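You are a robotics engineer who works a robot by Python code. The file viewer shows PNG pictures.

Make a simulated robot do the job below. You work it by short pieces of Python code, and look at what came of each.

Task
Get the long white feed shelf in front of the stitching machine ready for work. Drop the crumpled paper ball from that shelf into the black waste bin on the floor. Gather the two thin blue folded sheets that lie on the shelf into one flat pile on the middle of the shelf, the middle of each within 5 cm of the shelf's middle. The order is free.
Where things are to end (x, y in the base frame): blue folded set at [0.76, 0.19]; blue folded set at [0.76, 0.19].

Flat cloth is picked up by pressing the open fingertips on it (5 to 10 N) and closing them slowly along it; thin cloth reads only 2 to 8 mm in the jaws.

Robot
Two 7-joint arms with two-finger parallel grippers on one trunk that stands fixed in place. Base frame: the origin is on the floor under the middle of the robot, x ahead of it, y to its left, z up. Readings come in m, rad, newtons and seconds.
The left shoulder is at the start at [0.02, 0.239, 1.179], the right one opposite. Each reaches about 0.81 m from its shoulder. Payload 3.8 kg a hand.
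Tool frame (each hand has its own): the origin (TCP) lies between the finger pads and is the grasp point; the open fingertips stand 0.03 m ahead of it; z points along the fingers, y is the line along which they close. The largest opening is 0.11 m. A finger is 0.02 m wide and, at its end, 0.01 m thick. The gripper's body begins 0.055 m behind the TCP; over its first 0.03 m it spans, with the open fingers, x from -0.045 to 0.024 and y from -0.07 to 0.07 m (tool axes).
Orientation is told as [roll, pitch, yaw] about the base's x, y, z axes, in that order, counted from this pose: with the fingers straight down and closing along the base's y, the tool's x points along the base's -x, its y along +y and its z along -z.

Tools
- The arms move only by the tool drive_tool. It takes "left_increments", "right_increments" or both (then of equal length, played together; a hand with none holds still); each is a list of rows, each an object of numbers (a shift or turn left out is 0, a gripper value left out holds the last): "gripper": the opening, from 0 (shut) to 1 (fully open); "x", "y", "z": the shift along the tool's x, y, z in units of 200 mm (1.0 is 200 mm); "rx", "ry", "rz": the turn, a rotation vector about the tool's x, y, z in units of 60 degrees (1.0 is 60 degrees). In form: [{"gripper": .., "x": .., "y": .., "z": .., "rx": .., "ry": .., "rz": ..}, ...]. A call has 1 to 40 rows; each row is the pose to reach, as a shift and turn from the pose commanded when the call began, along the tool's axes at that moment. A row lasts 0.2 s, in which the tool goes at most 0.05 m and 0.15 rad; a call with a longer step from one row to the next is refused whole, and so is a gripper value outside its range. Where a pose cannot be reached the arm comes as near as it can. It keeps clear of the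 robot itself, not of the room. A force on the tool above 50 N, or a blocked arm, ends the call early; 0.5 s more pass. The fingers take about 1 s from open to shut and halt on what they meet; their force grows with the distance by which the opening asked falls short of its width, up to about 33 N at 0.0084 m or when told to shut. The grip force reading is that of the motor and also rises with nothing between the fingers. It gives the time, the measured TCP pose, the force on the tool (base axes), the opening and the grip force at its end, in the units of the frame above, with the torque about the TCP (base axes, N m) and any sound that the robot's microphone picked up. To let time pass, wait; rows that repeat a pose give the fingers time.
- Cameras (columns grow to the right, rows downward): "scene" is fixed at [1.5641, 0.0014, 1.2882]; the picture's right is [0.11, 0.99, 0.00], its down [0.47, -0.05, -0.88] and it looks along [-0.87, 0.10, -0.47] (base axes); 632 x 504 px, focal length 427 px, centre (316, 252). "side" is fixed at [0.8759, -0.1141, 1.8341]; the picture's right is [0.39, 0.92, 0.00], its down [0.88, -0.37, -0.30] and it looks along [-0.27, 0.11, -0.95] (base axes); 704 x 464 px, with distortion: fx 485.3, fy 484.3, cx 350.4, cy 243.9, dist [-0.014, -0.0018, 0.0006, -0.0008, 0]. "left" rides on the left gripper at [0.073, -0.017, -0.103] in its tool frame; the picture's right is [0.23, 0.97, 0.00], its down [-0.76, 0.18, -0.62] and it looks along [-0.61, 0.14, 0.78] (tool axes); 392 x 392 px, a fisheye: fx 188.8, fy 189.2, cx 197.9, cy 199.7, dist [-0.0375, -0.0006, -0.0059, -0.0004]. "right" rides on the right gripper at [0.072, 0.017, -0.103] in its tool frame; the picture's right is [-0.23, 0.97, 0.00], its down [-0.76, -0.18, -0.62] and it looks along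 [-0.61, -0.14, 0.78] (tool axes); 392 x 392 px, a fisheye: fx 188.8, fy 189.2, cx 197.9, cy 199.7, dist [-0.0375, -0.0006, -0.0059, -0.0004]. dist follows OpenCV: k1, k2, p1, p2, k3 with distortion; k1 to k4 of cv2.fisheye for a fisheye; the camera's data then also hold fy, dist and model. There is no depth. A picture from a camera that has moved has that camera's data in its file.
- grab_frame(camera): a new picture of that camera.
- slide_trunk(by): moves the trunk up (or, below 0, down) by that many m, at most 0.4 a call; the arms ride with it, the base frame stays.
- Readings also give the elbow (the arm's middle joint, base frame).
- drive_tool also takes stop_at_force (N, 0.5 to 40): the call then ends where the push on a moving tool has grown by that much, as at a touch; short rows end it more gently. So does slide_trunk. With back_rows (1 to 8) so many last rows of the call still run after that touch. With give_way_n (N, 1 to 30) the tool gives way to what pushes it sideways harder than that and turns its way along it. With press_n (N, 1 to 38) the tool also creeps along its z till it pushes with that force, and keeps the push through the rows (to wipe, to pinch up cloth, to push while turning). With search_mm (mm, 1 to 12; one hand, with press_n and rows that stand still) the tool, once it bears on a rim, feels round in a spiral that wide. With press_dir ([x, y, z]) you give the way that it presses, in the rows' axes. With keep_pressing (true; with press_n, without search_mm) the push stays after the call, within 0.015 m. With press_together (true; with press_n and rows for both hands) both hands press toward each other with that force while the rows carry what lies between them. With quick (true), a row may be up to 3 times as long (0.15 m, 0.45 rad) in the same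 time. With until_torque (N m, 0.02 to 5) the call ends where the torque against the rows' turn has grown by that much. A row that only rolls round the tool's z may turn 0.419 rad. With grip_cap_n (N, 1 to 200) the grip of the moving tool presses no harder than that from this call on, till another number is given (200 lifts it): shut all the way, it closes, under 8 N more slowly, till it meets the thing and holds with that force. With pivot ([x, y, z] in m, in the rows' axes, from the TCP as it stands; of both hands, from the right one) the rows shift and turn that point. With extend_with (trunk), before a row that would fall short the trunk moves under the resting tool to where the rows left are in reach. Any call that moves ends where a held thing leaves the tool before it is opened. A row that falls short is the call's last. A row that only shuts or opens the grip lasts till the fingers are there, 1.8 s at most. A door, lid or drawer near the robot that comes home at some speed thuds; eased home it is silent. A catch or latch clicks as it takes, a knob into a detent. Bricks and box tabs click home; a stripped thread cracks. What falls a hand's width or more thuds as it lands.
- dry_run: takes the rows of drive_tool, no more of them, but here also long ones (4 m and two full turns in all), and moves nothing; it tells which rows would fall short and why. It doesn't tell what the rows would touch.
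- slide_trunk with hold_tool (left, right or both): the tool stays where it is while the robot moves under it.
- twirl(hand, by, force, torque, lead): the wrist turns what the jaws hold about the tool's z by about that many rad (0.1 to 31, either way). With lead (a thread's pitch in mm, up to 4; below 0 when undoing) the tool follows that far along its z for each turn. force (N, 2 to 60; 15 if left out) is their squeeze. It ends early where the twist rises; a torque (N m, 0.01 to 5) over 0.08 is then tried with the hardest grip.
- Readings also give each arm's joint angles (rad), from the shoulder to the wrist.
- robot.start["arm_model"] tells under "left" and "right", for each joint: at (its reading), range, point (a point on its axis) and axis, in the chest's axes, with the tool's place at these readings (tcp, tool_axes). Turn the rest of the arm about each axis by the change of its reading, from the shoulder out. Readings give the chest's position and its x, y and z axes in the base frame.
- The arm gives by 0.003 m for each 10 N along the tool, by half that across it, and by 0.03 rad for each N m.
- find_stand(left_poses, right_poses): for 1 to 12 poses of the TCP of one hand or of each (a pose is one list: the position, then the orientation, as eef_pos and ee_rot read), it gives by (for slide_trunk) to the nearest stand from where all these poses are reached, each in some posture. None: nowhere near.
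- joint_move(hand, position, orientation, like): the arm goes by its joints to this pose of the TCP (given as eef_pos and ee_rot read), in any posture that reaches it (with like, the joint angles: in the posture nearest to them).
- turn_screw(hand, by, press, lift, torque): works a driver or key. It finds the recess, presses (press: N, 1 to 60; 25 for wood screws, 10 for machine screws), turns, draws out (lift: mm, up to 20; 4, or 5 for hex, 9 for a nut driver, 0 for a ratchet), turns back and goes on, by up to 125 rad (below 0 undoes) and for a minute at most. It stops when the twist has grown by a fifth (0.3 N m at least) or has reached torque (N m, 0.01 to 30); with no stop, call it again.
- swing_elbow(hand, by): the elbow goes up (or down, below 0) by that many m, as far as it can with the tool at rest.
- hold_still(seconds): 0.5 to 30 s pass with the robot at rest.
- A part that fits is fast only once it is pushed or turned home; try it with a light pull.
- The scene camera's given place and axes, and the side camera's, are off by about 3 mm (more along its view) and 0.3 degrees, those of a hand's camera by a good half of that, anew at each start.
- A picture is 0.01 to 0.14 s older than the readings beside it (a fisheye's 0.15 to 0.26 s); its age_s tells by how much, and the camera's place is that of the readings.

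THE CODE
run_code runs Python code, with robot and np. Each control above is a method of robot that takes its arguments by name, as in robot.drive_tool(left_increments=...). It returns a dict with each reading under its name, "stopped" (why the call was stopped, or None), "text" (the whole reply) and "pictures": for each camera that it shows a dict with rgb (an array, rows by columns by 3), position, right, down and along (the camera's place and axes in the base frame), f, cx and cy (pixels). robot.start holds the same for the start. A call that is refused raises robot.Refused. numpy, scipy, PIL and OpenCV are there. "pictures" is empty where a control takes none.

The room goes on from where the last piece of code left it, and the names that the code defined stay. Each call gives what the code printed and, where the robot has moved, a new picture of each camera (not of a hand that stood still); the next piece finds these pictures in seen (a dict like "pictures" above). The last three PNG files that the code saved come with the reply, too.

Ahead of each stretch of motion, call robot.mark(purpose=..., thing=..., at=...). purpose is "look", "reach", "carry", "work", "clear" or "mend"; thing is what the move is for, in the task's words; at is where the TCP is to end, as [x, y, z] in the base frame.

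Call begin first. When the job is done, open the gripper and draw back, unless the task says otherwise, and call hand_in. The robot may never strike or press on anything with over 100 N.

Request:
begin()

```text
The code runs in /workdir/runs/start0.
t: 0.0
left_eef_pos: [0.4665, 0.1399, 1.0218]
left_ee_rot: [0.0, 0.001, 0.001]
left_force: [-0.3, -0.8, -0.6]
left_moment: [0.01, 0.02, 0.04]
left_grip_width: 0.1099
left_grip_force: 0.1
left_joint angles: [1.344, 0.527, -1.154, 1.679, 1.4, -1.888, 1.086]
left_elbow: [0.3072, 0.3786, 1.1276]
right_eef_pos: [0.5213, -0.2613, 0.9796]
right_ee_rot: [0.0, 0.001, 0.0]
right_force: [-0.2, 0.0, -0.2]
right_moment: [0.02, 0.03, 0.02]
right_grip_width: 0.1098
right_grip_force: 0.1
right_joint angles: [1.206, 0.663, -1.014, 1.456, 1.237, -1.847, 0.665]
right_elbow: [0.2745, -0.4185, 1.0987]
trunk travel left (down, up): [-0.276, 0.294]
chest position: [0.0007, -0.0009, 1.1797]
chest axes: [[1.0, 0.0, 0.0], [0.0, 1.0, 0.0], [0.0, 0.0, 1.0]]
at 0 s; pictures: scene, right, left, side
```

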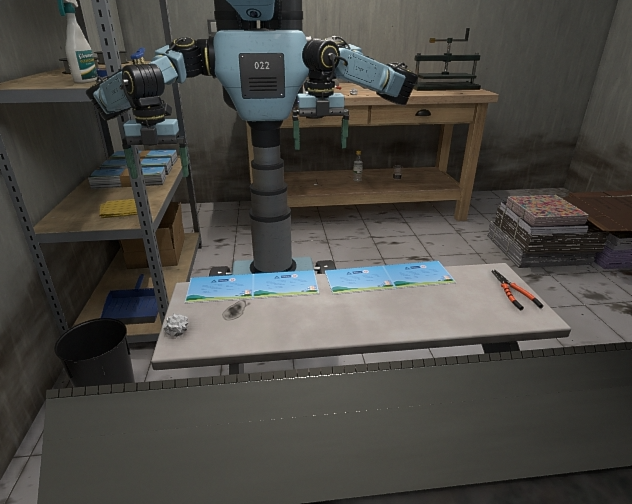

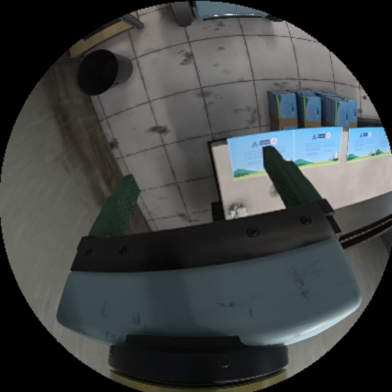

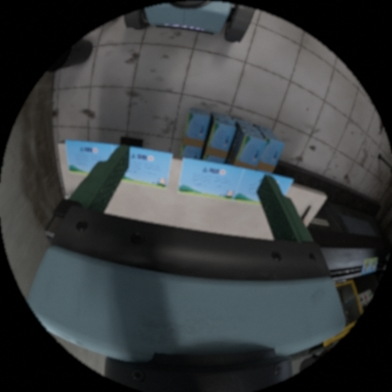

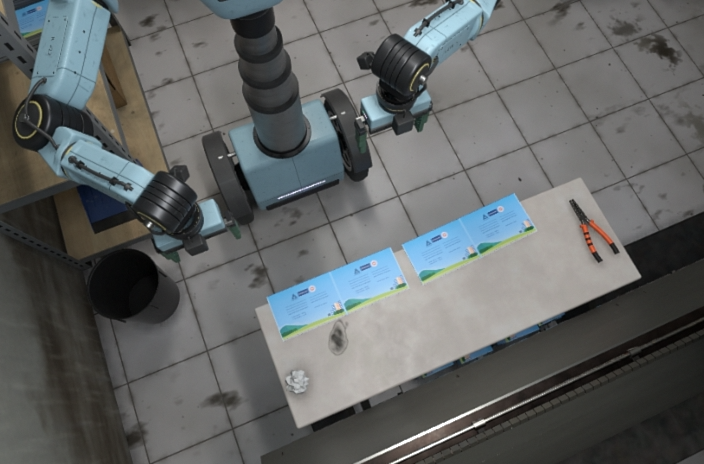

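```python
from PIL import Image
import cv2
S=robot.start
print(S.keys())
for k,v in S['pictures'].items():
    print(k,{a:b for a,b in v.items() if a!='rgb'})
print(S['arm_model'])
P0=S['pictures']
def crop(p,box,sc,name):
    im=Image.fromarray(p['rgb'].astype(np.uint8)).crop(box)
    im=im.resize((im.width*sc,im.height*sc),Image.BICUBIC); im.save(name)
crop(P0['side'],(240,160,660,440),3,'a.png')
crop(P0['scene'],(140,240,590,390),3,'b.png')
crop(P0['left'],(40,80,360,260),4,'c.png')
```

```text
dict_keys(['stopped', 'text', 't', 'left_eef_pos', 'left_ee_rot', 'left_force', 'left_moment', 'left_grip_width', 'left_grip_force', 'left_joint angles', 'left_elbow', 'right_eef_pos', 'right_ee_rot', 'right_force', 'right_moment', 'right_grip_width', 'right_grip_force', 'right_joint angles', 'right_elbow', 'trunk travel left (down, up)', 'chest position', 'chest axes', 'pictures', 'arm_model'])
scene {'position': array([1.5641e+00, 1.4000e-03, 1.2882e+00]), 'right': array([0.1119, 0.9937, 0.    ]), 'down': array([ 0.4716, -0.0531, -0.8802]), 'along': array([-0.8747,  0.0985, -0.4746]), 'f': 427.3, 'cx': 316.0, 'cy': 252.0, 'age_s': 0.032}
right {'position': array([ 0.4498, -0.2451,  1.0829]), 'right': array([ 2.262e-01,  9.741e-01, -8.000e-04]), 'down': array([ 0.762 , -0.1764,  0.6231]), 'along': array([ 0.6067, -0.1416, -0.7822]), 'f': 188.8, 'cx': 197.9, 'cy': 199.7, 'fy': 189.2, 'dist': array([-0.0375, -0.0006, -0.0059, -0.0004]), 'model': 'fisheye', 'age_s': 0.189}
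left {'position': array([0.3949, 0.1227, 1.1267]), 'right': array([-2.288e-01,  9.734e-01,  9.000e-04]), 'down': array([0.7617, 0.1785, 0.6228]), 'along': array([ 0.6062,  0.1432, -0.7824]), 'f': 188.8, 'cx': 197.9, 'cy': 199.7, 'fy': 189.2, 'dist': array([-0.0375, -0.0006, -0.0059, -0.0004]), 'model': 'fisheye', 'age_s': 0.224}
side {'position': array([ 0.8759, -0.1141,  1.8341]), 'right': array([0.3852, 0.9228, 0.    ]), 'down': array([ 0.881 , -0.3677, -0.2977]), 'along': array([-0.2747,  0.1146, -0.9547]), 'f': 485.3, 'cx': 350.4, 'cy': 243.9, 'fy': 484.3, 'dist': array([-0.014 , -0.0018,  0.0006, -0.0008,  0.    ]), 'model': 'radial', 'age_s': 0.047}
{'left': {'at': [1.34408, 0.52709, -1.15314, 1.67953, 1.40063, -1.88757, 1.08559], 'range': [[-1.15192, 2.96706], [-0.40143, 2.56563], [-2.56563, 2.56563], [0.03491, 2.51327], [-2.86234, 2.86234], [-2.00713, 2.00713], [-3.00197, 3.00197]], 'point': [[0.02, 0.1698, 0.0], [0.02, 0.2388, 0.0], [0.1015, 0.2875, -0.0188], [0.3075, 0.3776, -0.054], [0.3763, 0.3099, -0.0291], [0.4662, 0.1399, 0.0339], [0.4662, 0.1399, -0.0211]], 'axis': [[0.0, -1.0, 0.0], [0.2247, 0.0, 0.9744], [-0.8422, -0.503, 0.1942], [-0.0066, -0.3506, -0.9365], [-0.4445, 0.84, -0.3113], [-0.8839, -0.4676, 0.0004], [0.0005, -0.0001, 1.0]], 'slides': [False, False, False, False, False, False, False], 'tcp': [0.4662, 0.1399, -0.1561], 'tool_axes': [[-1.0, -0.0013, 0.0005], [-0.0013, 1.0, 0.0001], [-0.0005, 0.0001, -1.0]]}, 'right': {'at': [1.20532, 0.66323, -1.01369, 1.45595, 1.23674, -1.84708, 0.6648], 'range': [[-1.15192, 2.96706], [-0.40143, 2.56563], [-2.56563, 2.56563], [0.03491, 2.51327], [-2.86234, 2.86234], [-2.00713, 2.00713], [-3.00197, 3.00197]], 'point': [[0.02, -0.1698, 0.0], [0.02, -0.2388, 0.0], [0.0912, -0.2984, -0.0272], [0.2773, -0.4175, -0.0817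], [0.3687, -0.3813, -0.0651], [0.5219, -0.2612, -0.0099], [0.5219, -0.2612, -0.0649]], 'axis': [[0.0, -1.0, 0.0], [-0.3575, 0.0, -0.9339], [0.7359, -0.6157, -0.2817], [-0.0007, -0.4166, 0.9091], [0.757, 0.5938, 0.2727], [0.6171, -0.7869, 0.0005], [0.0003, -0.0004, -1.0]], 'slides': [False, False, False, False, False, False, False], 'tcp': [0.5219, -0.2612, -0.1999], 'tool_axes': [[-1.0, -0.0003, -0.0003], [-0.0003, 1.0, -0.0004], [0.0003, -0.0004, -1.0]]}}
at 0 s; pictures: a.png, b.png, c.png
```

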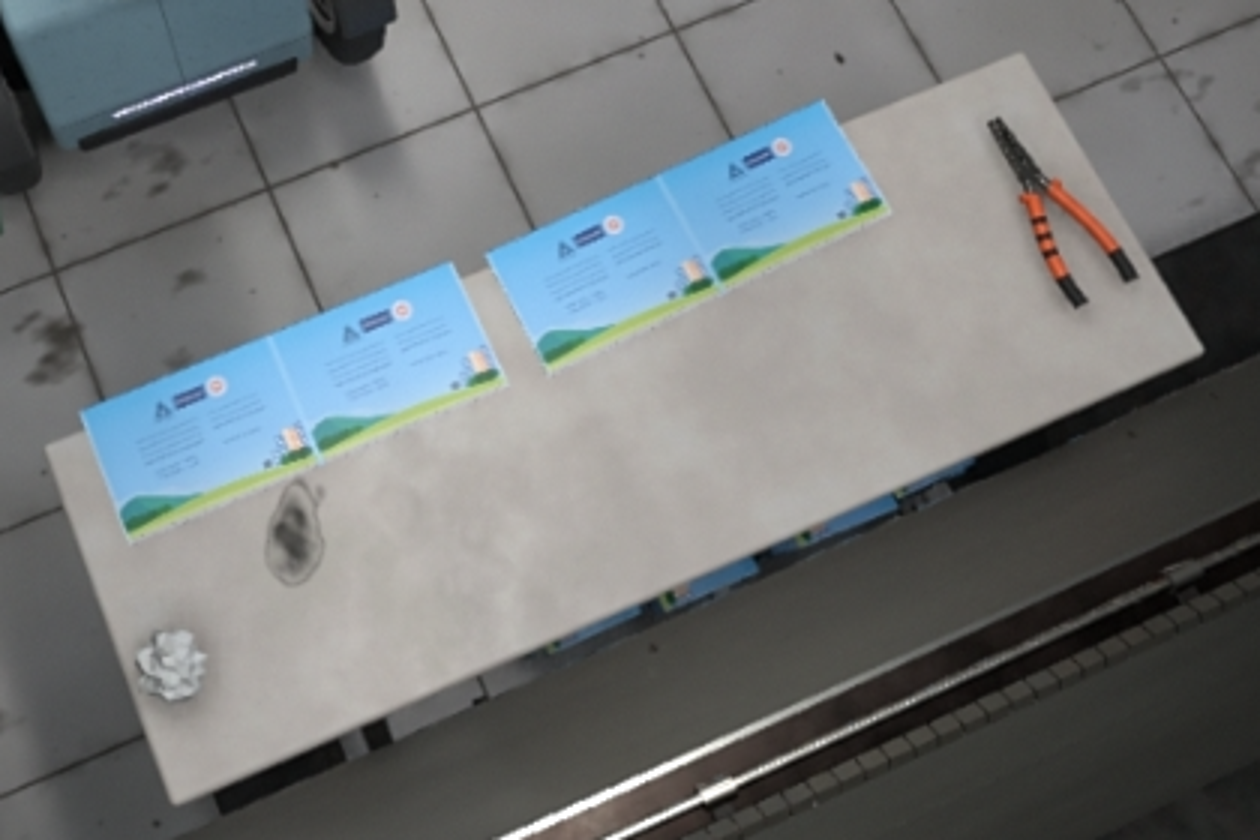

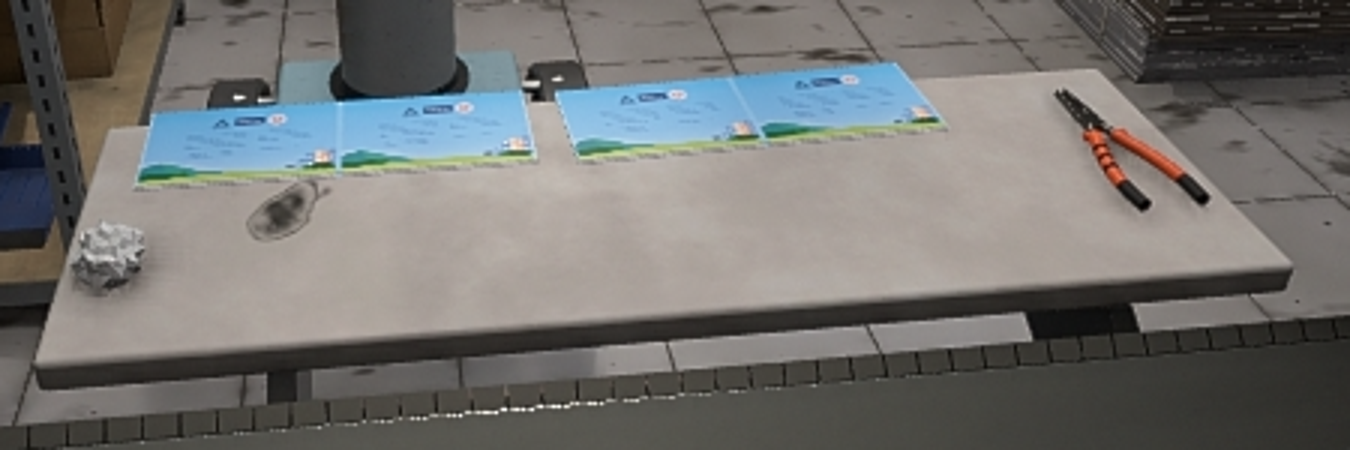

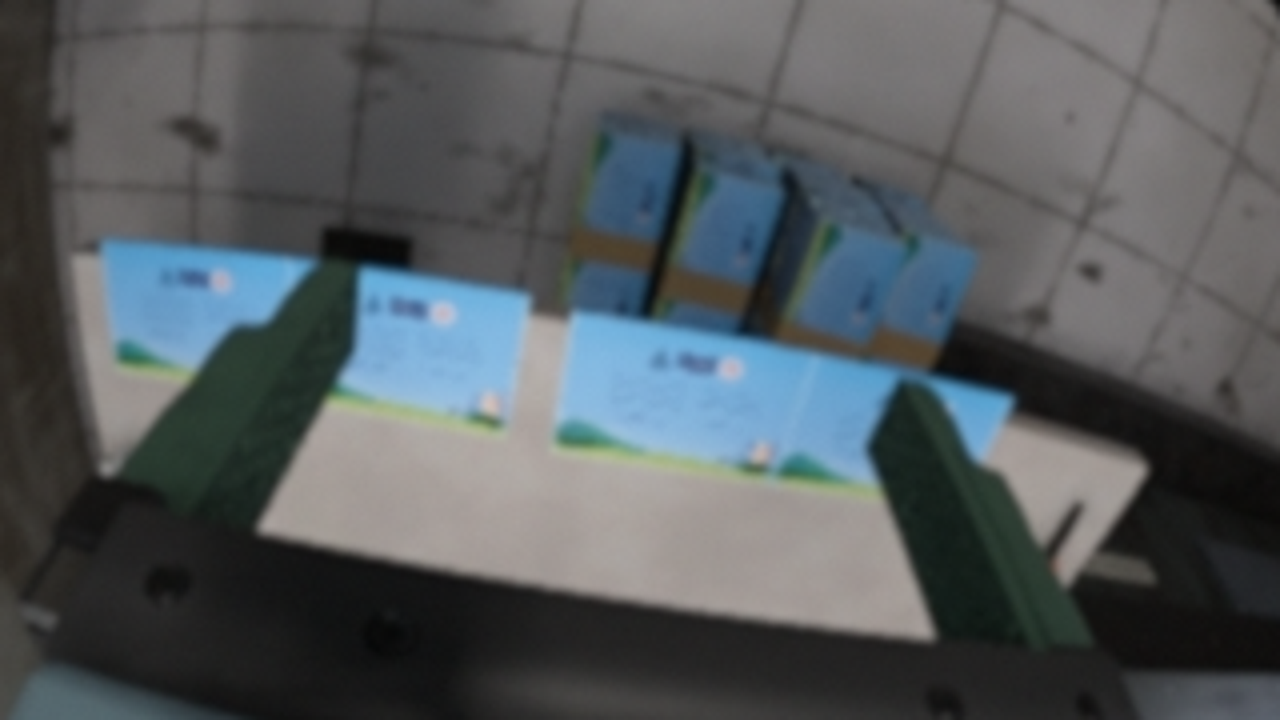

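```python
def ray(p,u,v):
    fx=p['f']; fy=p.get('fy',fx)
    K=np.array([[fx,0,p['cx']],[0,fy,p['cy']],[0,0,1.]])
    pt=np.array([[[u,v]]],float)
    if p.get('model')=='fisheye': x,y=cv2.fisheye.undistortPoints(pt,K,np.array(p['dist'],float))[0,0]
    elif 'dist' in p: x,y=cv2.undistortPoints(pt,K,np.array(p['dist'],float))[0,0]
    else: x,y=(u-p['cx'])/fx,(v-p['cy'])/fy
    d=x*np.array(p['right'])+y*np.array(p['down'])+np.array(p['along'])
    return np.array(p['position'],float),d/np.linalg.norm(d)
def proj(p,X):
    X=np.atleast_2d(np.array(X,float)); R=np.array([p['right'],p['down'],p['along']])
    c=(X-p['position'])@R.T
    fx=p['f']; fy=p.get('fy',fx)
    K=np.array([[fx,0,p['cx']],[0,fy,p['cy']],[0,0,1.]])
    if p.get('model')=='fisheye':
        r=np.hypot(c[:,0],c[:,1]); th=np.arctan2(r,c[:,2]); k=p['dist']
        td=th*(1+k[0]*th**2+k[1]*th**4+k[2]*th**6+k[3]*th**8)
        return np.stack([p['cx']+fx*td*c[:,0]/r,p['cy']+fy*td*c[:,1]/r],1)
    return cv2.projectPoints(c,np.zeros(3),np.zeros(3),K,np.array(p.get('dist',np.zeros(5)),float))[0][:,0]
def tri(*rs):
    A=np.zeros((3,3));b=np.zeros(3)
    for o,d in rs:
        M=np.eye(3)-np.outer(d,d);A+=M;b+=M@o
    X=np.linalg.solve(A,b)
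    return X,[round(float(np.linalg.norm(np.cross(X-o,d))),4) for o,d in rs]
def onz(p,u,v,z):
    o,d=ray(p,u,v); return o+d*(z-o[2])/d[2]
np.set_printoptions(precision=4,suppress=True)
sd=lambda u,v:(240+(u+.5)/3-.5,160+(v+.5)/3-.5)
sc=lambda u,v:(140+(u+.5)/3-.5,240+(v+.5)/3-.5)
pairs={'shelf NR':((46,446),(110,129)),'shelf NL':((1022,52),(1099,69)),'shelf FL':((1204,350),(1293,267)),'shelf FR':((173,803),(35,368)),
'A NR':((80,411),(152,112)),'A NL':((453,262),(527,92)),'A FL':((508,386),(537,158)),'A FR':((130,544),(135,187)),
'B NR':((486,255),(555,88)),'B NL':((824,99),(897,62)),'B FL':((891,213),(947,128)),'B FR':((549,374),(577,159)),'ball':((172,665),(108,257))}
for k,(a,b) in pairs.items():
    print(k,*tri(ray(P0['side'],*sd(*a)),ray(P0['scene'],*sc(*b))))
crop(P0['side'],(60,220,220,350),7,'a.png')
crop(P0['scene'],(30,290,220,420),6,'b.png')
crop(P0['right'],(50,20,392,260),4,'c.png')
```

```text
shelf NR [ 0.6112 -0.247   0.7043] [0.0014, 0.0014]
shelf NL [0.6122 0.6325 0.7069] [0.0001, 0.0001]
shelf FL [0.8948 0.6335 0.7034] [0.0017, 0.0017]
shelf FR [ 0.8945 -0.2487  0.6979] [0.0007, 0.0007]
A NR [ 0.5968 -0.2131  0.7101] [0.0019, 0.0019]
A NL [0.5969 0.1083 0.7083] [0.0002, 0.0002]
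A FL [0.7077 0.1049 0.7125] [0.0006, 0.0006]
A FR [ 0.708  -0.2116  0.7092] [0.0007, 0.0007]
B NR [0.6034 0.1332 0.7148] [0.0006, 0.0006]
B NL [0.5868 0.4514 0.7119] [0.0012, 0.0012]
B FL [0.6968 0.4543 0.7099] [0.0016, 0.0016]
B FR [0.7113 0.1379 0.7118] [0.0016, 0.0016]
ball [ 0.8042 -0.2139  0.7159] [0.0015, 0.0015]
at 0 s; pictures: a.png, b.png, c.png
```

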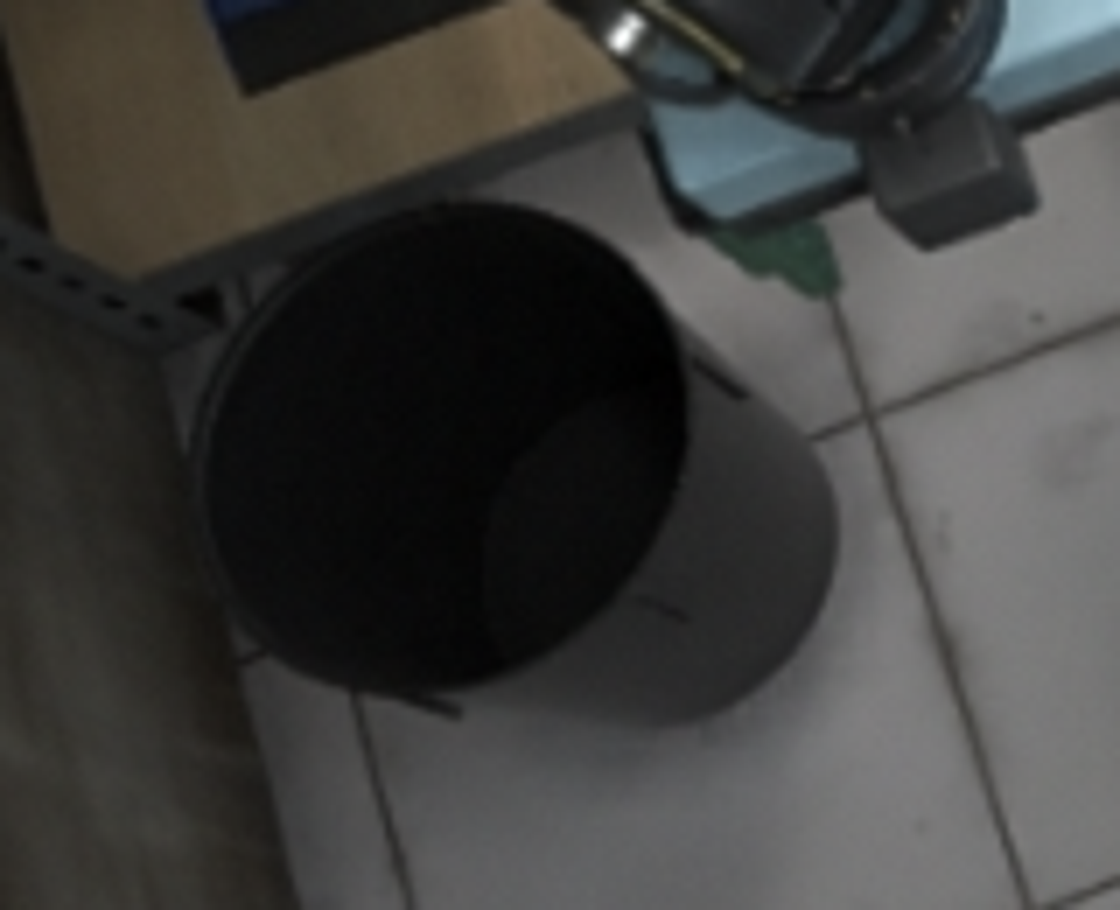

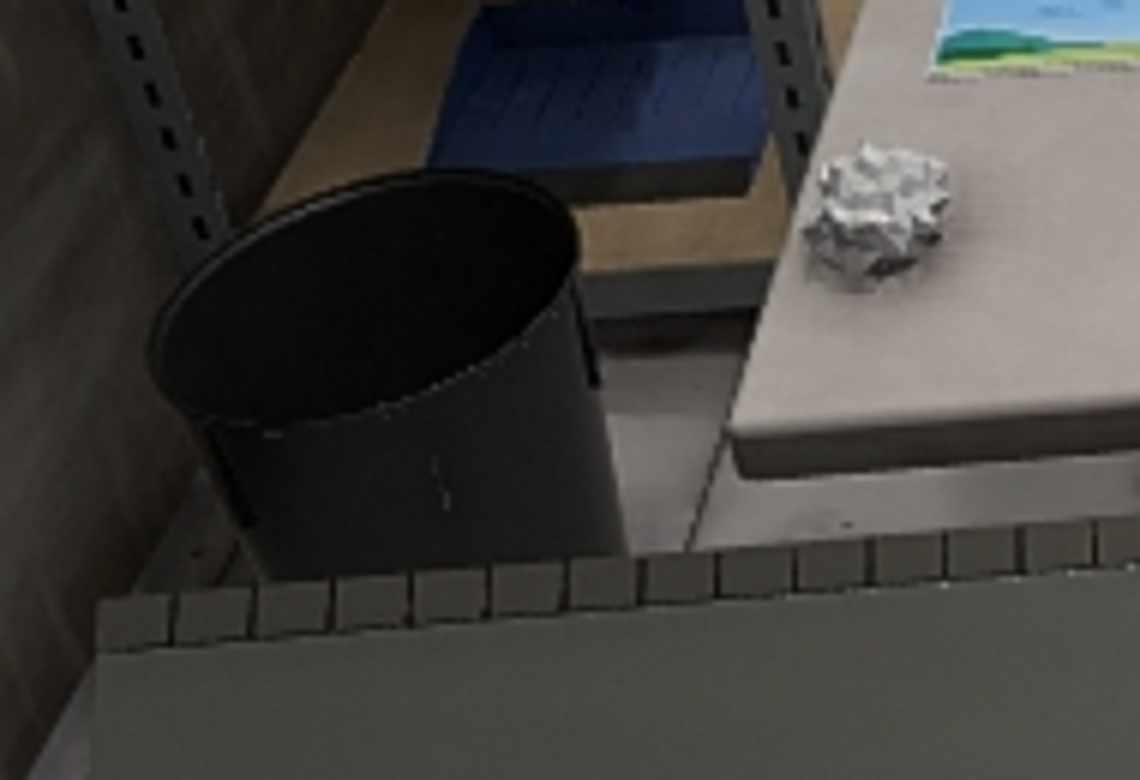

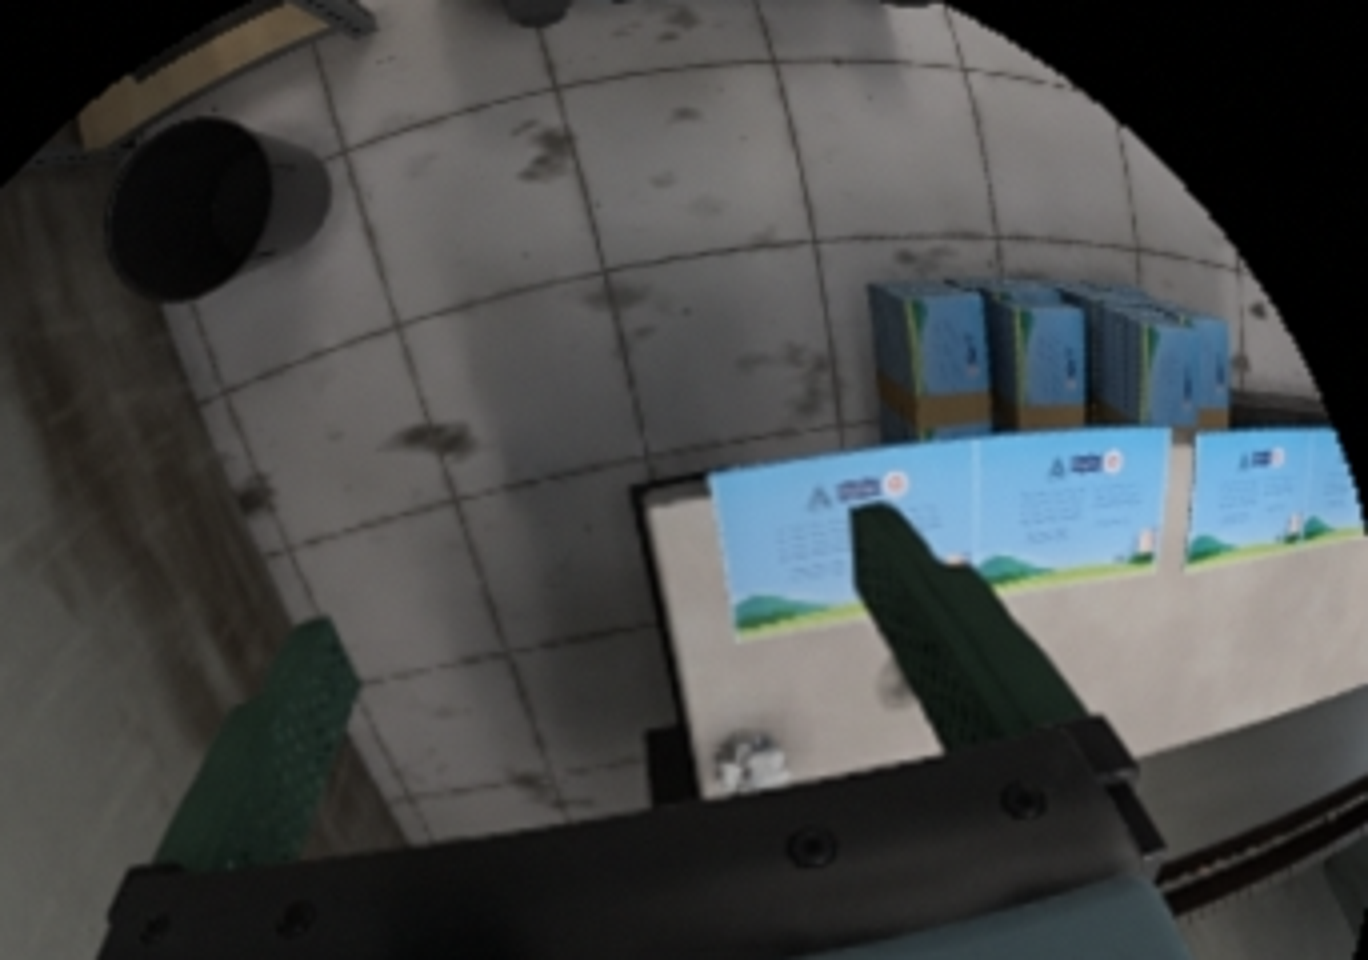

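```python
from scipy.optimize import least_squares
f1=lambda u,v:(60+(u+.5)/7-.5,220+(v+.5)/7-.5)
f2=lambda u,v:(30+(u+.5)/6-.5,290+(v+.5)/6-.5)
f3=lambda u,v:(50+(u+.5)/4-.5,20+(v+.5)/4-.5)
rim=[('side',f1(*q)) for q in [(470,200),(600,240),(688,400),(640,570),(450,692),(300,665),(200,540),(200,400),(300,260)]]+\
[('scene',f2(*q)) for q in [(148,355),(200,265),(320,195),(450,168),(560,200),(580,250),(500,355),(380,410),(260,428),(180,405)]]+\
[('right',f3(*q)) for q in [(205,117),(262,150),(271,200),(235,275),(170,302),(115,270),(107,220),(140,150)]]
def res(a): return [np.linalg.norm(onz(P0[c],*uv,a[2])[:2]-a[:2])-a[3] for c,uv in rim]
r=least_squares(res,[.3,-.6,.3,.1]);print('bin',r.x,np.abs(r.fun).max())
print('rack post foot (right cam)',onz(P0['right'],*f3(365,28),0), 'outer post',onz(P0['side'],*f1(200,325),0))
for z in (0.1,0.13,0.16): print(z,onz(P0['side'],*f1(135,280),z),onz(P0['side'],*f1(630,90),z),onz(P0['scene'],*f2(780,255),z),onz(P0['scene'],*f2(590,275),z))
crop(P0['scene'],(0,0,320,360),3,'a.png')
crop(P0['side'],(0,0,352,340),3,'b.png')
crop(P0['scene'],(155,260,345,345),8,'c.png')
```

```text
bin [ 0.2662 -0.6695  0.2806  0.1172] 0.005649030411450859
rack post foot (right cam) [ 0.0372 -0.472   0.    ] outer post [ 0.0362 -0.8762  0.    ]
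0.1 [ 0.0442 -0.8609  0.1   ] [ 0.0426 -0.5882  0.1   ] [ 0.0272 -0.5099  0.1   ] [ 0.035  -0.6406  0.1   ]
0.13 [ 0.0586 -0.848   0.13  ] [ 0.057 -0.58   0.13 ] [ 0.066 -0.497  0.13 ] [ 0.0736 -0.6244  0.13  ]
0.16 [ 0.073 -0.835  0.16 ] [ 0.0715 -0.5718  0.16  ] [ 0.1048 -0.4841  0.16  ] [ 0.1122 -0.6082  0.16  ]
at 0 s; pictures: a.png, b.png, c.png
```

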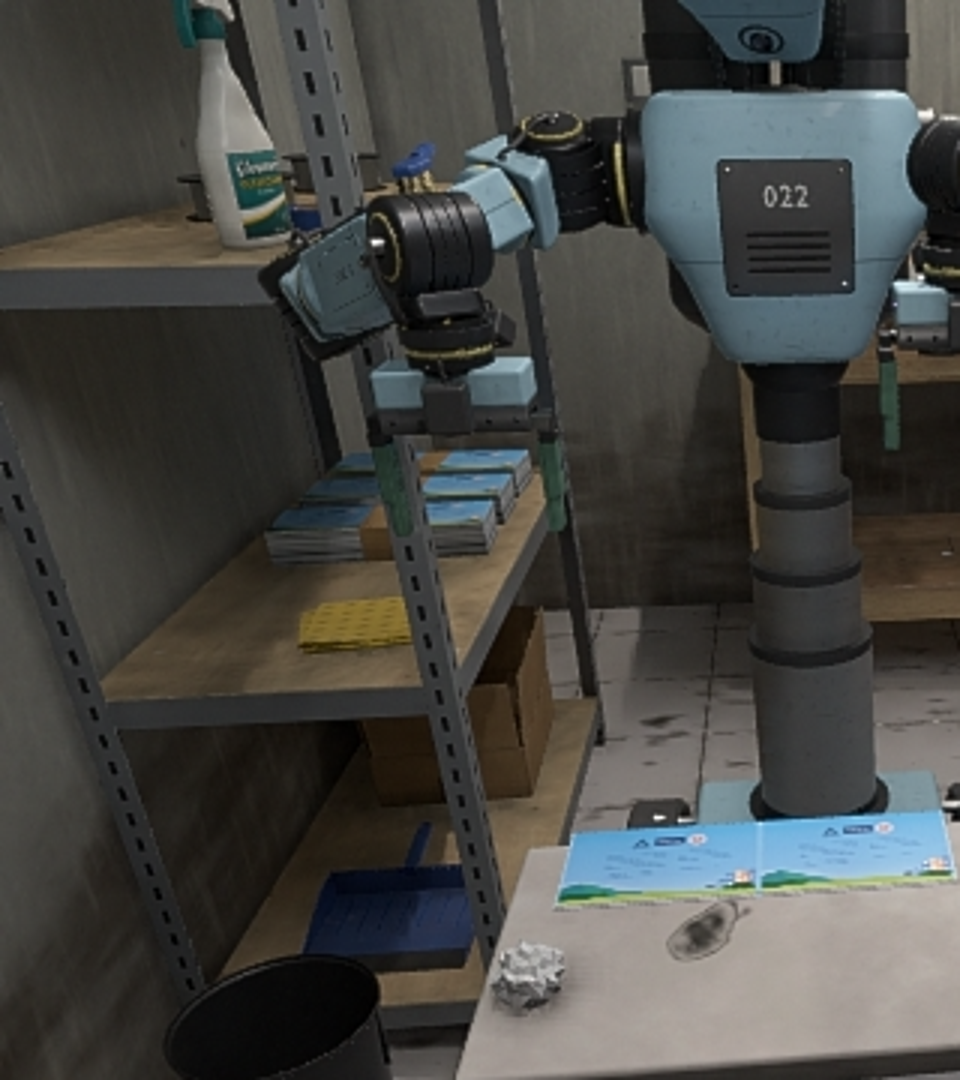

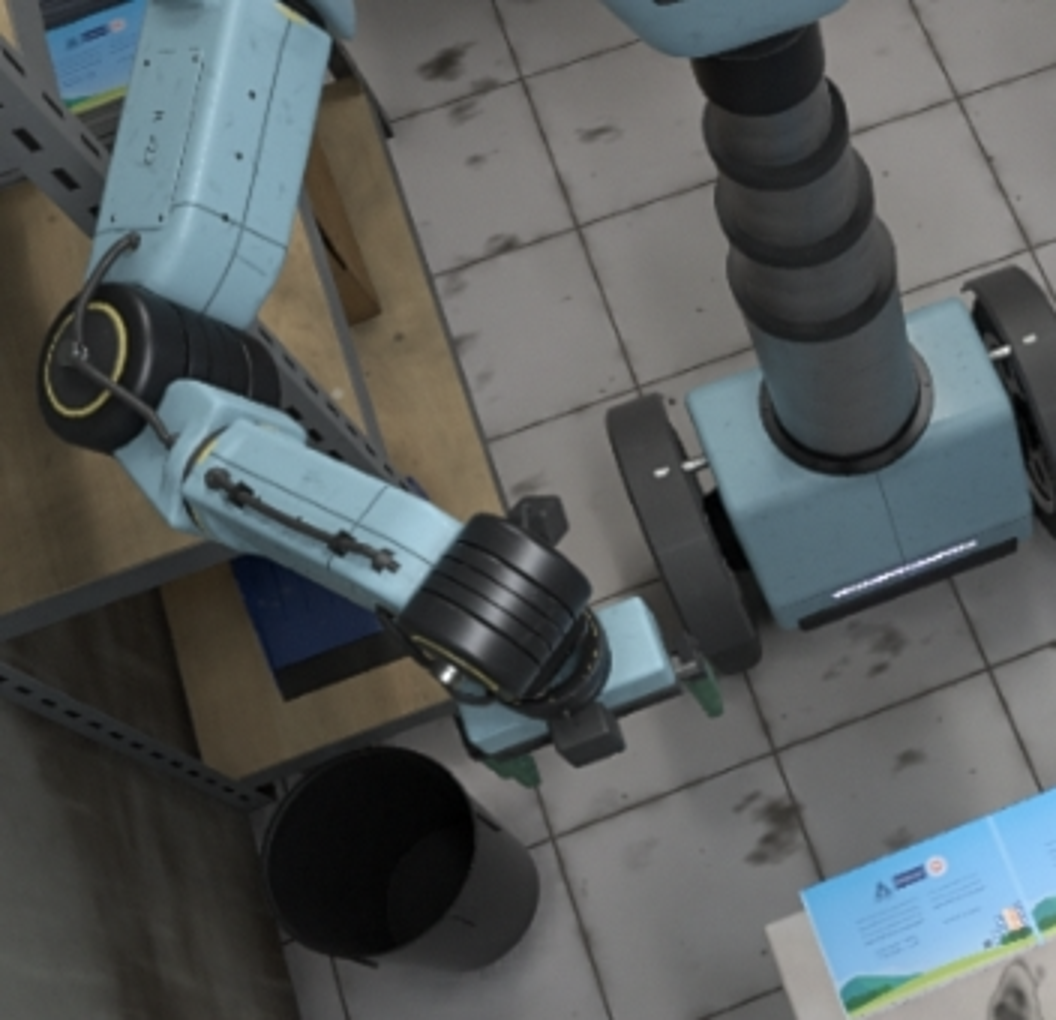

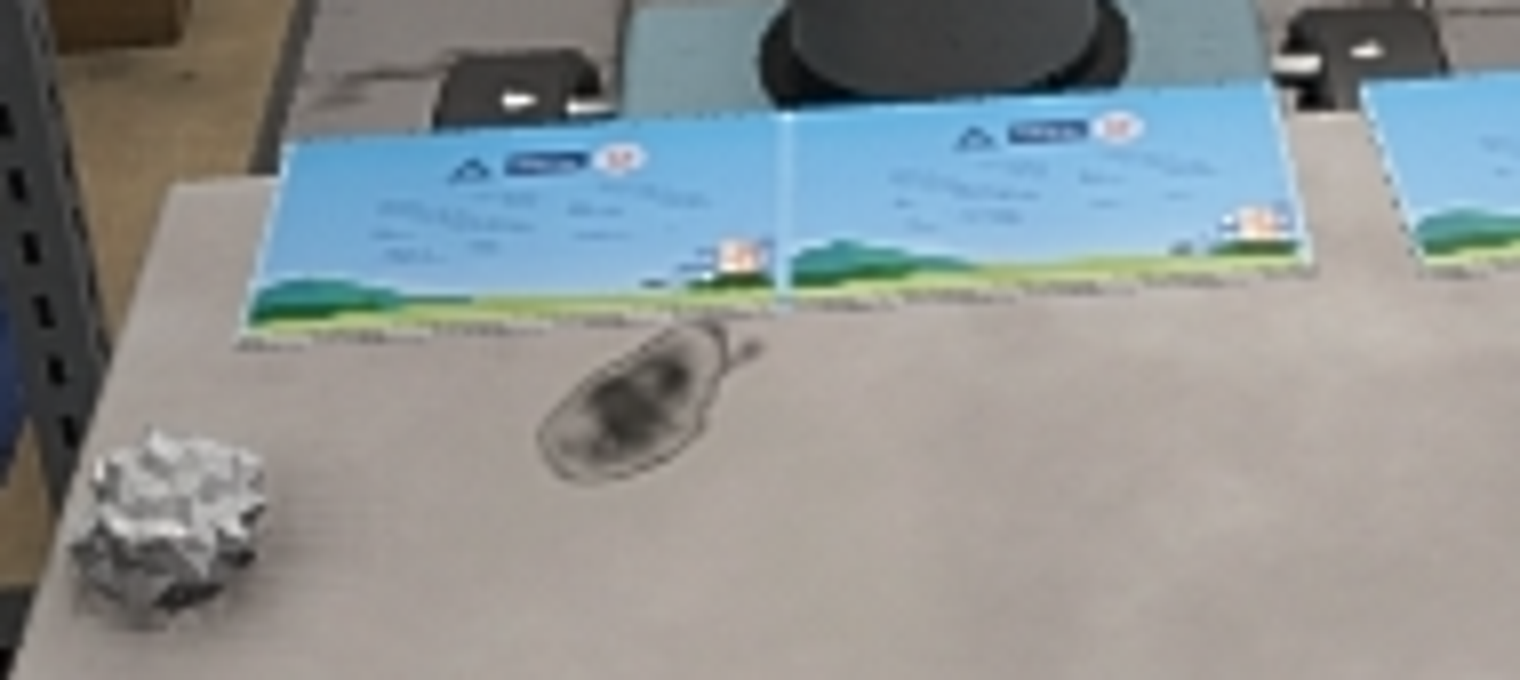

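```python
from scipy.spatial.transform import Rotation as Ro, Slerp
R0=np.diag([-1.,1,-1])
def Rof(rpy): return Ro.from_euler('xyz',rpy).as_matrix()@R0
def rpyof(R): return Ro.from_matrix(R@R0.T).as_euler('xyz')
def Rh(pitch,yaw=0,roll=0):
    # fingers pitched down by pitch (deg) from level, heading yaw, rolled about tool z
    return Ro.from_euler('z',yaw,degrees=True).as_matrix()@Ro.from_euler('y',pitch-90,degrees=True).as_matrix()@R0@Ro.from_euler('z',roll,degrees=True).as_matrix()
AM=S['arm_model']
def fk(h,q,chest):
    m=AM[h];T=np.eye(4);pts=[]
    for i in range(7):
        p=np.array(m['point'][i]);a=np.array(m['axis'][i]);a=a/np.linalg.norm(a)
        pts.append(T[:3,:3]@p+T[:3,3]+chest)
        R=Ro.from_rotvec(a*(q[i]-m['at'][i])).as_matrix();A=np.eye(4);A[:3,:3]=R;A[:3,3]=p-R@p;T=T@A
    return T[:3,:3]@np.array(m['tcp'])+T[:3,3]+chest,T[:3,:3]@np.array(m['tool_axes']).T,np.array(pts)
print(Rh(30))
g=lambda u,v:((u+.5)/3-.5,(v+.5)/3-.5)
# vertical post edges
for nm,c,pts in (('scene','scene',[(424,700),(461,700),(275,0),(325,0),(468,930),(500,930)]),('side','side',[(0,45),(0,140),(95,235),(110,175),(385,455)])):
    for q in pts:
        o,d=ray(P0[c],*g(*q)); X=o+d*(0.05-o[0])/d[0]; print(nm,q,X, 'slope',d[1]/d[0])
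cmd={h:(np.array(S[h+'_eef_pos']),Rof(S[h+'_ee_rot'])) for h in('left','right')}
def mkrows(h,poses,grips=None,base=None):
    p0,Q=base or cmd[h];rows=[]
    for i,(p,R) in enumerate(poses):
        d=Q.T@(p-p0)/0.2;r=Ro.from_matrix(Q.T@R).as_rotvec()/np.radians(60)
        row=dict(x=d[0],y=d[1],z=d[2],rx=r[0],ry=r[1],rz=r[2])
        if grips is not None and grips[i] is not None: row['gripper']=grips[i]
        rows.append({k:float(v) for k,v in row.items()})
    return rows
ball=np.array([0.805,-0.214,0.727])
for ph in (20,25,30,35,40):
  for roll in (0,180):
    R=Rh(ph,0,roll);p=ball-0.012*R[:,2]
    print(ph,roll,robot.find_stand(right_poses=[list(map(float,[*p,*rpyof(R)]))])['text'])
```

```text
[[-0.5    0.     0.866]
 [ 0.     1.     0.   ]
 [-0.866  0.    -0.5  ]]
scene (424, 700) [ 0.05   -0.4909  0.5879] slope 0.3251275949987945
scene (461, 700) [ 0.05   -0.4463  0.5855] slope 0.2956781721683213
scene (275, 0) [ 0.05   -0.4891  1.3446] slope 0.3239299977222755
scene (325, 0) [ 0.05   -0.4422  1.3448] slope 0.2930066301134549
scene (468, 930) [ 0.05   -0.4983  0.235 ] slope 0.33002641948140393
scene (500, 930) [ 0.05   -0.4558  0.2315] slope 0.3019360626925168
side (0, 45) [ 0.05   -0.4376  1.1484] slope 0.39166791955757824
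side (0, 140) [ 0.05   -0.4797  1.0866] slope 0.4426931654935374
side (95, 235) [ 0.05   -0.4798  0.9907] slope 0.44276669117080164
side (110, 175) [ 0.05   -0.4423  1.0346] slope 0.3974433944037896
side (385, 455) [ 0.05   -0.4319  0.6399] slope 0.38480771371157996
20 0 by: None
20 180 by: None
25 0 by: None
25 180 by: None
30 0 by: None
30 180 by: None
35 0 by: None
35 180 by: None
40 0 by: None
40 180 by: None
at 0 s; pictures: scene, side
```

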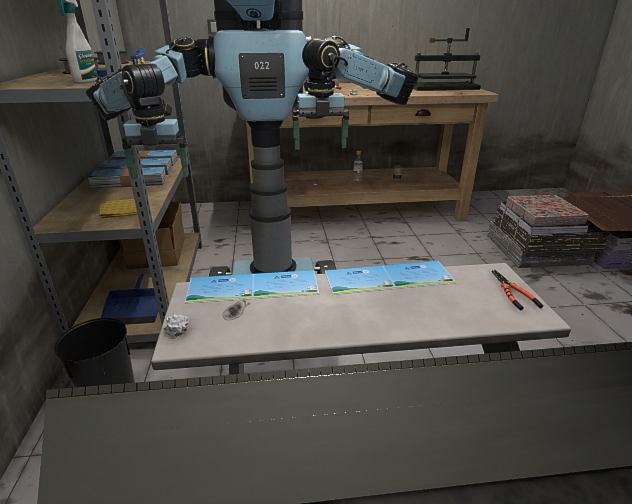

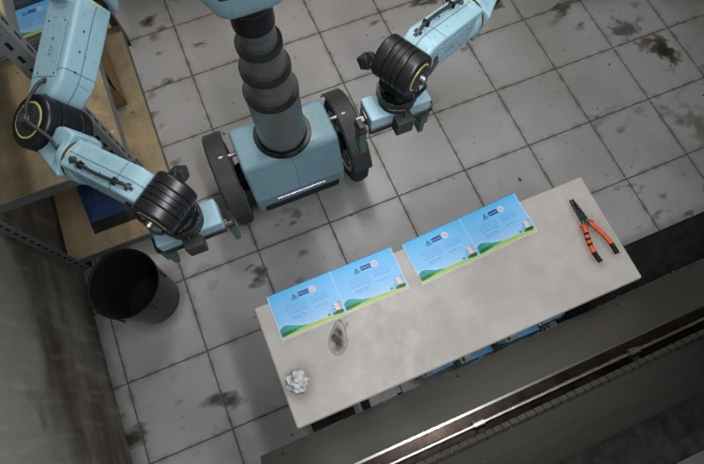

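```python
for ph in (15,25,30,35,40):
  for roll in (0,):
    R=Rh(ph,0,roll);p=ball-0.012*R[:,2]+[0,0,0.275]
    r=robot.dry_run(right_increments=mkrows('right',[(p,R)]))
    print(ph,roll,np.linalg.norm(p-0.19*R[:,2]-[0.0207,-0.2397,1.1797]),r['text'])
print(r.keys())
for x in (0.79,0.78,0.77,0.76,0.74):
    R=Rh(25);print(x,robot.find_stand(right_poses=[list(map(float,[x,-0.214,0.735,*rpyof(R)]))])['text'])
```

```text
15 0 0.6029319123841541 every row is in reach
25 0 0.6088169011750548 every row is in reach
30 0 0.6147084556340455 every row is in reach
35 0 0.6224440020158628 every row is in reach
40 0 0.6318982006211735 right hand would fall short: row 1 (row 1: the arm is stretched; short by 0.013 m and 0.035 rad; no clear posture reaches the last pose from here; with extend_with the robot looks for a place from which the rows are in reach)
dict_keys(['stopped', 'text', 'right hand would fall short', 'pictures'])
0.79 by: None
0.78 by: None
0.77 by: None
0.76 by: -0.2
0.74 by: -0.2
at 0 s; pictures: scene, side
```

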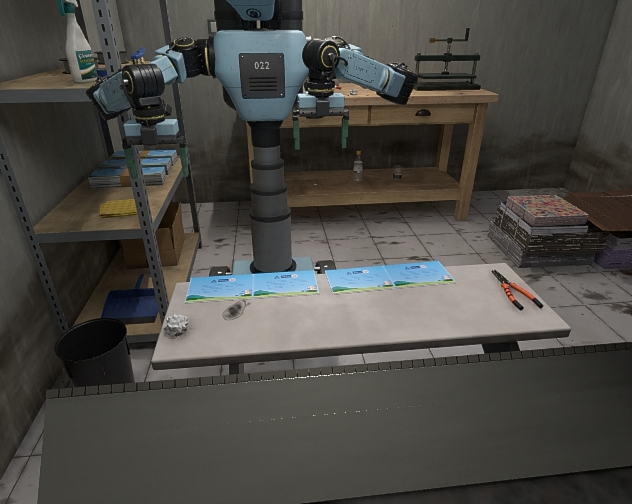

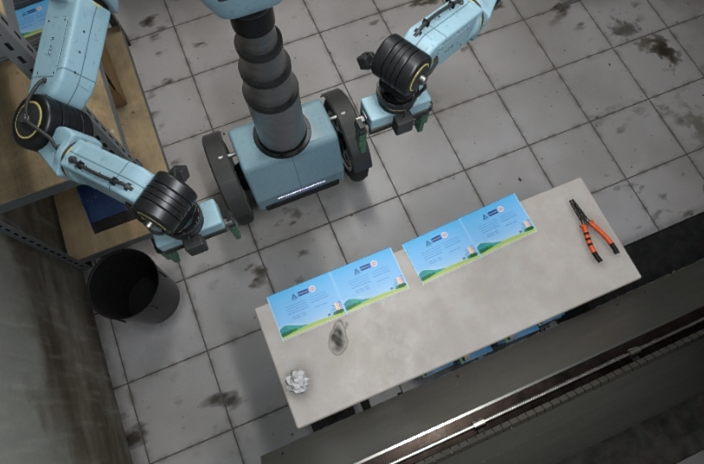

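```python
def path(keys,dmax=0.04,amax=0.135,ease=True,nmin=2):
    # keys: rows of x,y,z,pitch,yaw,roll ; smooth curve through them
    from scipy.interpolate import PchipInterpolator
    K=np.array(keys,float)
    seg=[max(np.linalg.norm(b[:3]-a[:3])/dmax,np.radians(np.linalg.norm(b[3:]-a[3:]))/amax,1e-6) for a,b in zip(K,K[1:])]
    s=np.r_[0,np.cumsum(seg)];F=PchipInterpolator(s,K)
    u=np.linspace(0,s[-1],400);V=F(u);Rs=[Rh(*v[3:]) for v in V]
    c=[max(np.linalg.norm(V[i+1,:3]-V[i,:3])/dmax,Ro.from_matrix(Rs[i].T@Rs[i+1]).magnitude()/amax) for i in range(399)]
    c=np.r_[0,np.cumsum(c)];L=c[-1]
    n=max(nmin,int(np.ceil(L+(1 if ease else 0))));w=np.ones(n)
    if ease and n>2: w[0]=w[-1]=0.5
    t=np.cumsum(w)/w.sum()*L
    return [(v[:3],Rh(*v[3:])) for v in F(np.interp(t,c,u))]
Rg=Rh(28,0,180);pg=ball-0.010*Rg[:,2]+[0,0,0.003];pre=pg-0.06*Rg[:,2]+[0,0,0.03]
up=np.array([0,0,0.272])
for roll in (180,-180):
    ps=path([[*cmd['right'][0],90,0,0],[*(pre+up),28,0,roll]])
    print(roll,len(ps),robot.dry_run(right_increments=mkrows('right',ps+[(pg+up,Rg)]))['text'])
    for yaw,pit,rl in ((-60,70,roll),(-60,70,roll*0.67)):
        tail=path([[*(pg+up),28,0,roll],[0.72,-0.27,0.80+.272,32,-5,roll],[0.52,-0.55,0.68+.272,45,-35,(roll+rl)/2],[0.29,-0.66,0.38+.272,pit,yaw,rl]],dmax=0.08,amax=0.3)
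        print('  ',len(tail),robot.dry_run(right_increments=mkrows('right',ps[::2]+[(pg+up,Rg)]+tail))['text'])
def ik_family(h,p,R,chest,n=60,seed=0):
    rg=np.array(AM[h]['range']);rng=np.random.default_rng(seed);out=[]
    for i in range(n):
        def f(q):
            a,B,_=fk(h,q,chest);return np.r_[a-p,0.3*Ro.from_matrix(R.T@B).as_rotvec()]
        r=least_squares(f,rng.uniform(rg[:,0],rg[:,1]),bounds=(rg[:,0],rg[:,1]),max_nfev=60)
        if r.cost<1e-7: out.append(np.r_[r.x,fk(h,r.x,chest)[2][3]])
    out=np.array(out);return out[np.argsort(out[:,2])] if len(out) else out
np.set_printoptions(precision=3,linewidth=160)
ch=np.array([0.0007,-0.0009,0.9077])
print(ik_family('right',pg,Rg,ch,40))
```

```text
180 26 every row is in reach
   13 right hand would fall short: row 15 (row 15: the arm is stretched; short by 0.032 m and 5.69 rad; another posture of the arm reaches the last pose; with extend_with the robot looks for a place from which the rows are in reach)
   13 right hand would fall short: row 15 (row 15: the arm is stretched; short by 0.032 m and 5.69 rad; another posture of the arm reaches the last pose; with extend_with the robot looks for a place from which the rows are in reach)
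-180 26 right hand would fall short: row 27 (row 27: the arm is stretched; short by 0.065 m and 5.149 rad; another posture of the arm reaches the last pose; with extend_with the robot looks for a place from which the rows are in reach)
   13 right hand would fall short: row 14, 15 (row 14: the arm is stretched; short by 0.066 m and 5.061 rad; another posture of the arm reaches the last pose; with extend_with the robot looks for a place from which the rows are in reach)
   13 right hand would fall short: row 14, 15 (row 14: the arm is stretched; short by 0.066 m and 5.061 rad; another posture of the arm reaches the last pose; with extend_with the robot looks for a place from which the rows are in reach)
[[ 1.203 -0.15   0.426  0.528  2.81   0.603 -0.136  0.33  -0.204  0.818]
 [ 1.205 -0.152  0.437  0.527 -0.338 -0.602  3.001  0.33  -0.203  0.818]
 [ 1.407 -0.294  1.463  0.528  2.197  0.442 -0.565  0.334 -0.175  0.859]
 [ 1.629 -0.205  2.456  0.527  1.456  0.197 -0.767  0.341 -0.192  0.903]
 [ 1.645 -0.183  2.564  0.527 -1.819 -0.168  2.406  0.342 -0.197  0.907]]
at 0 s; pictures: scene, side
```

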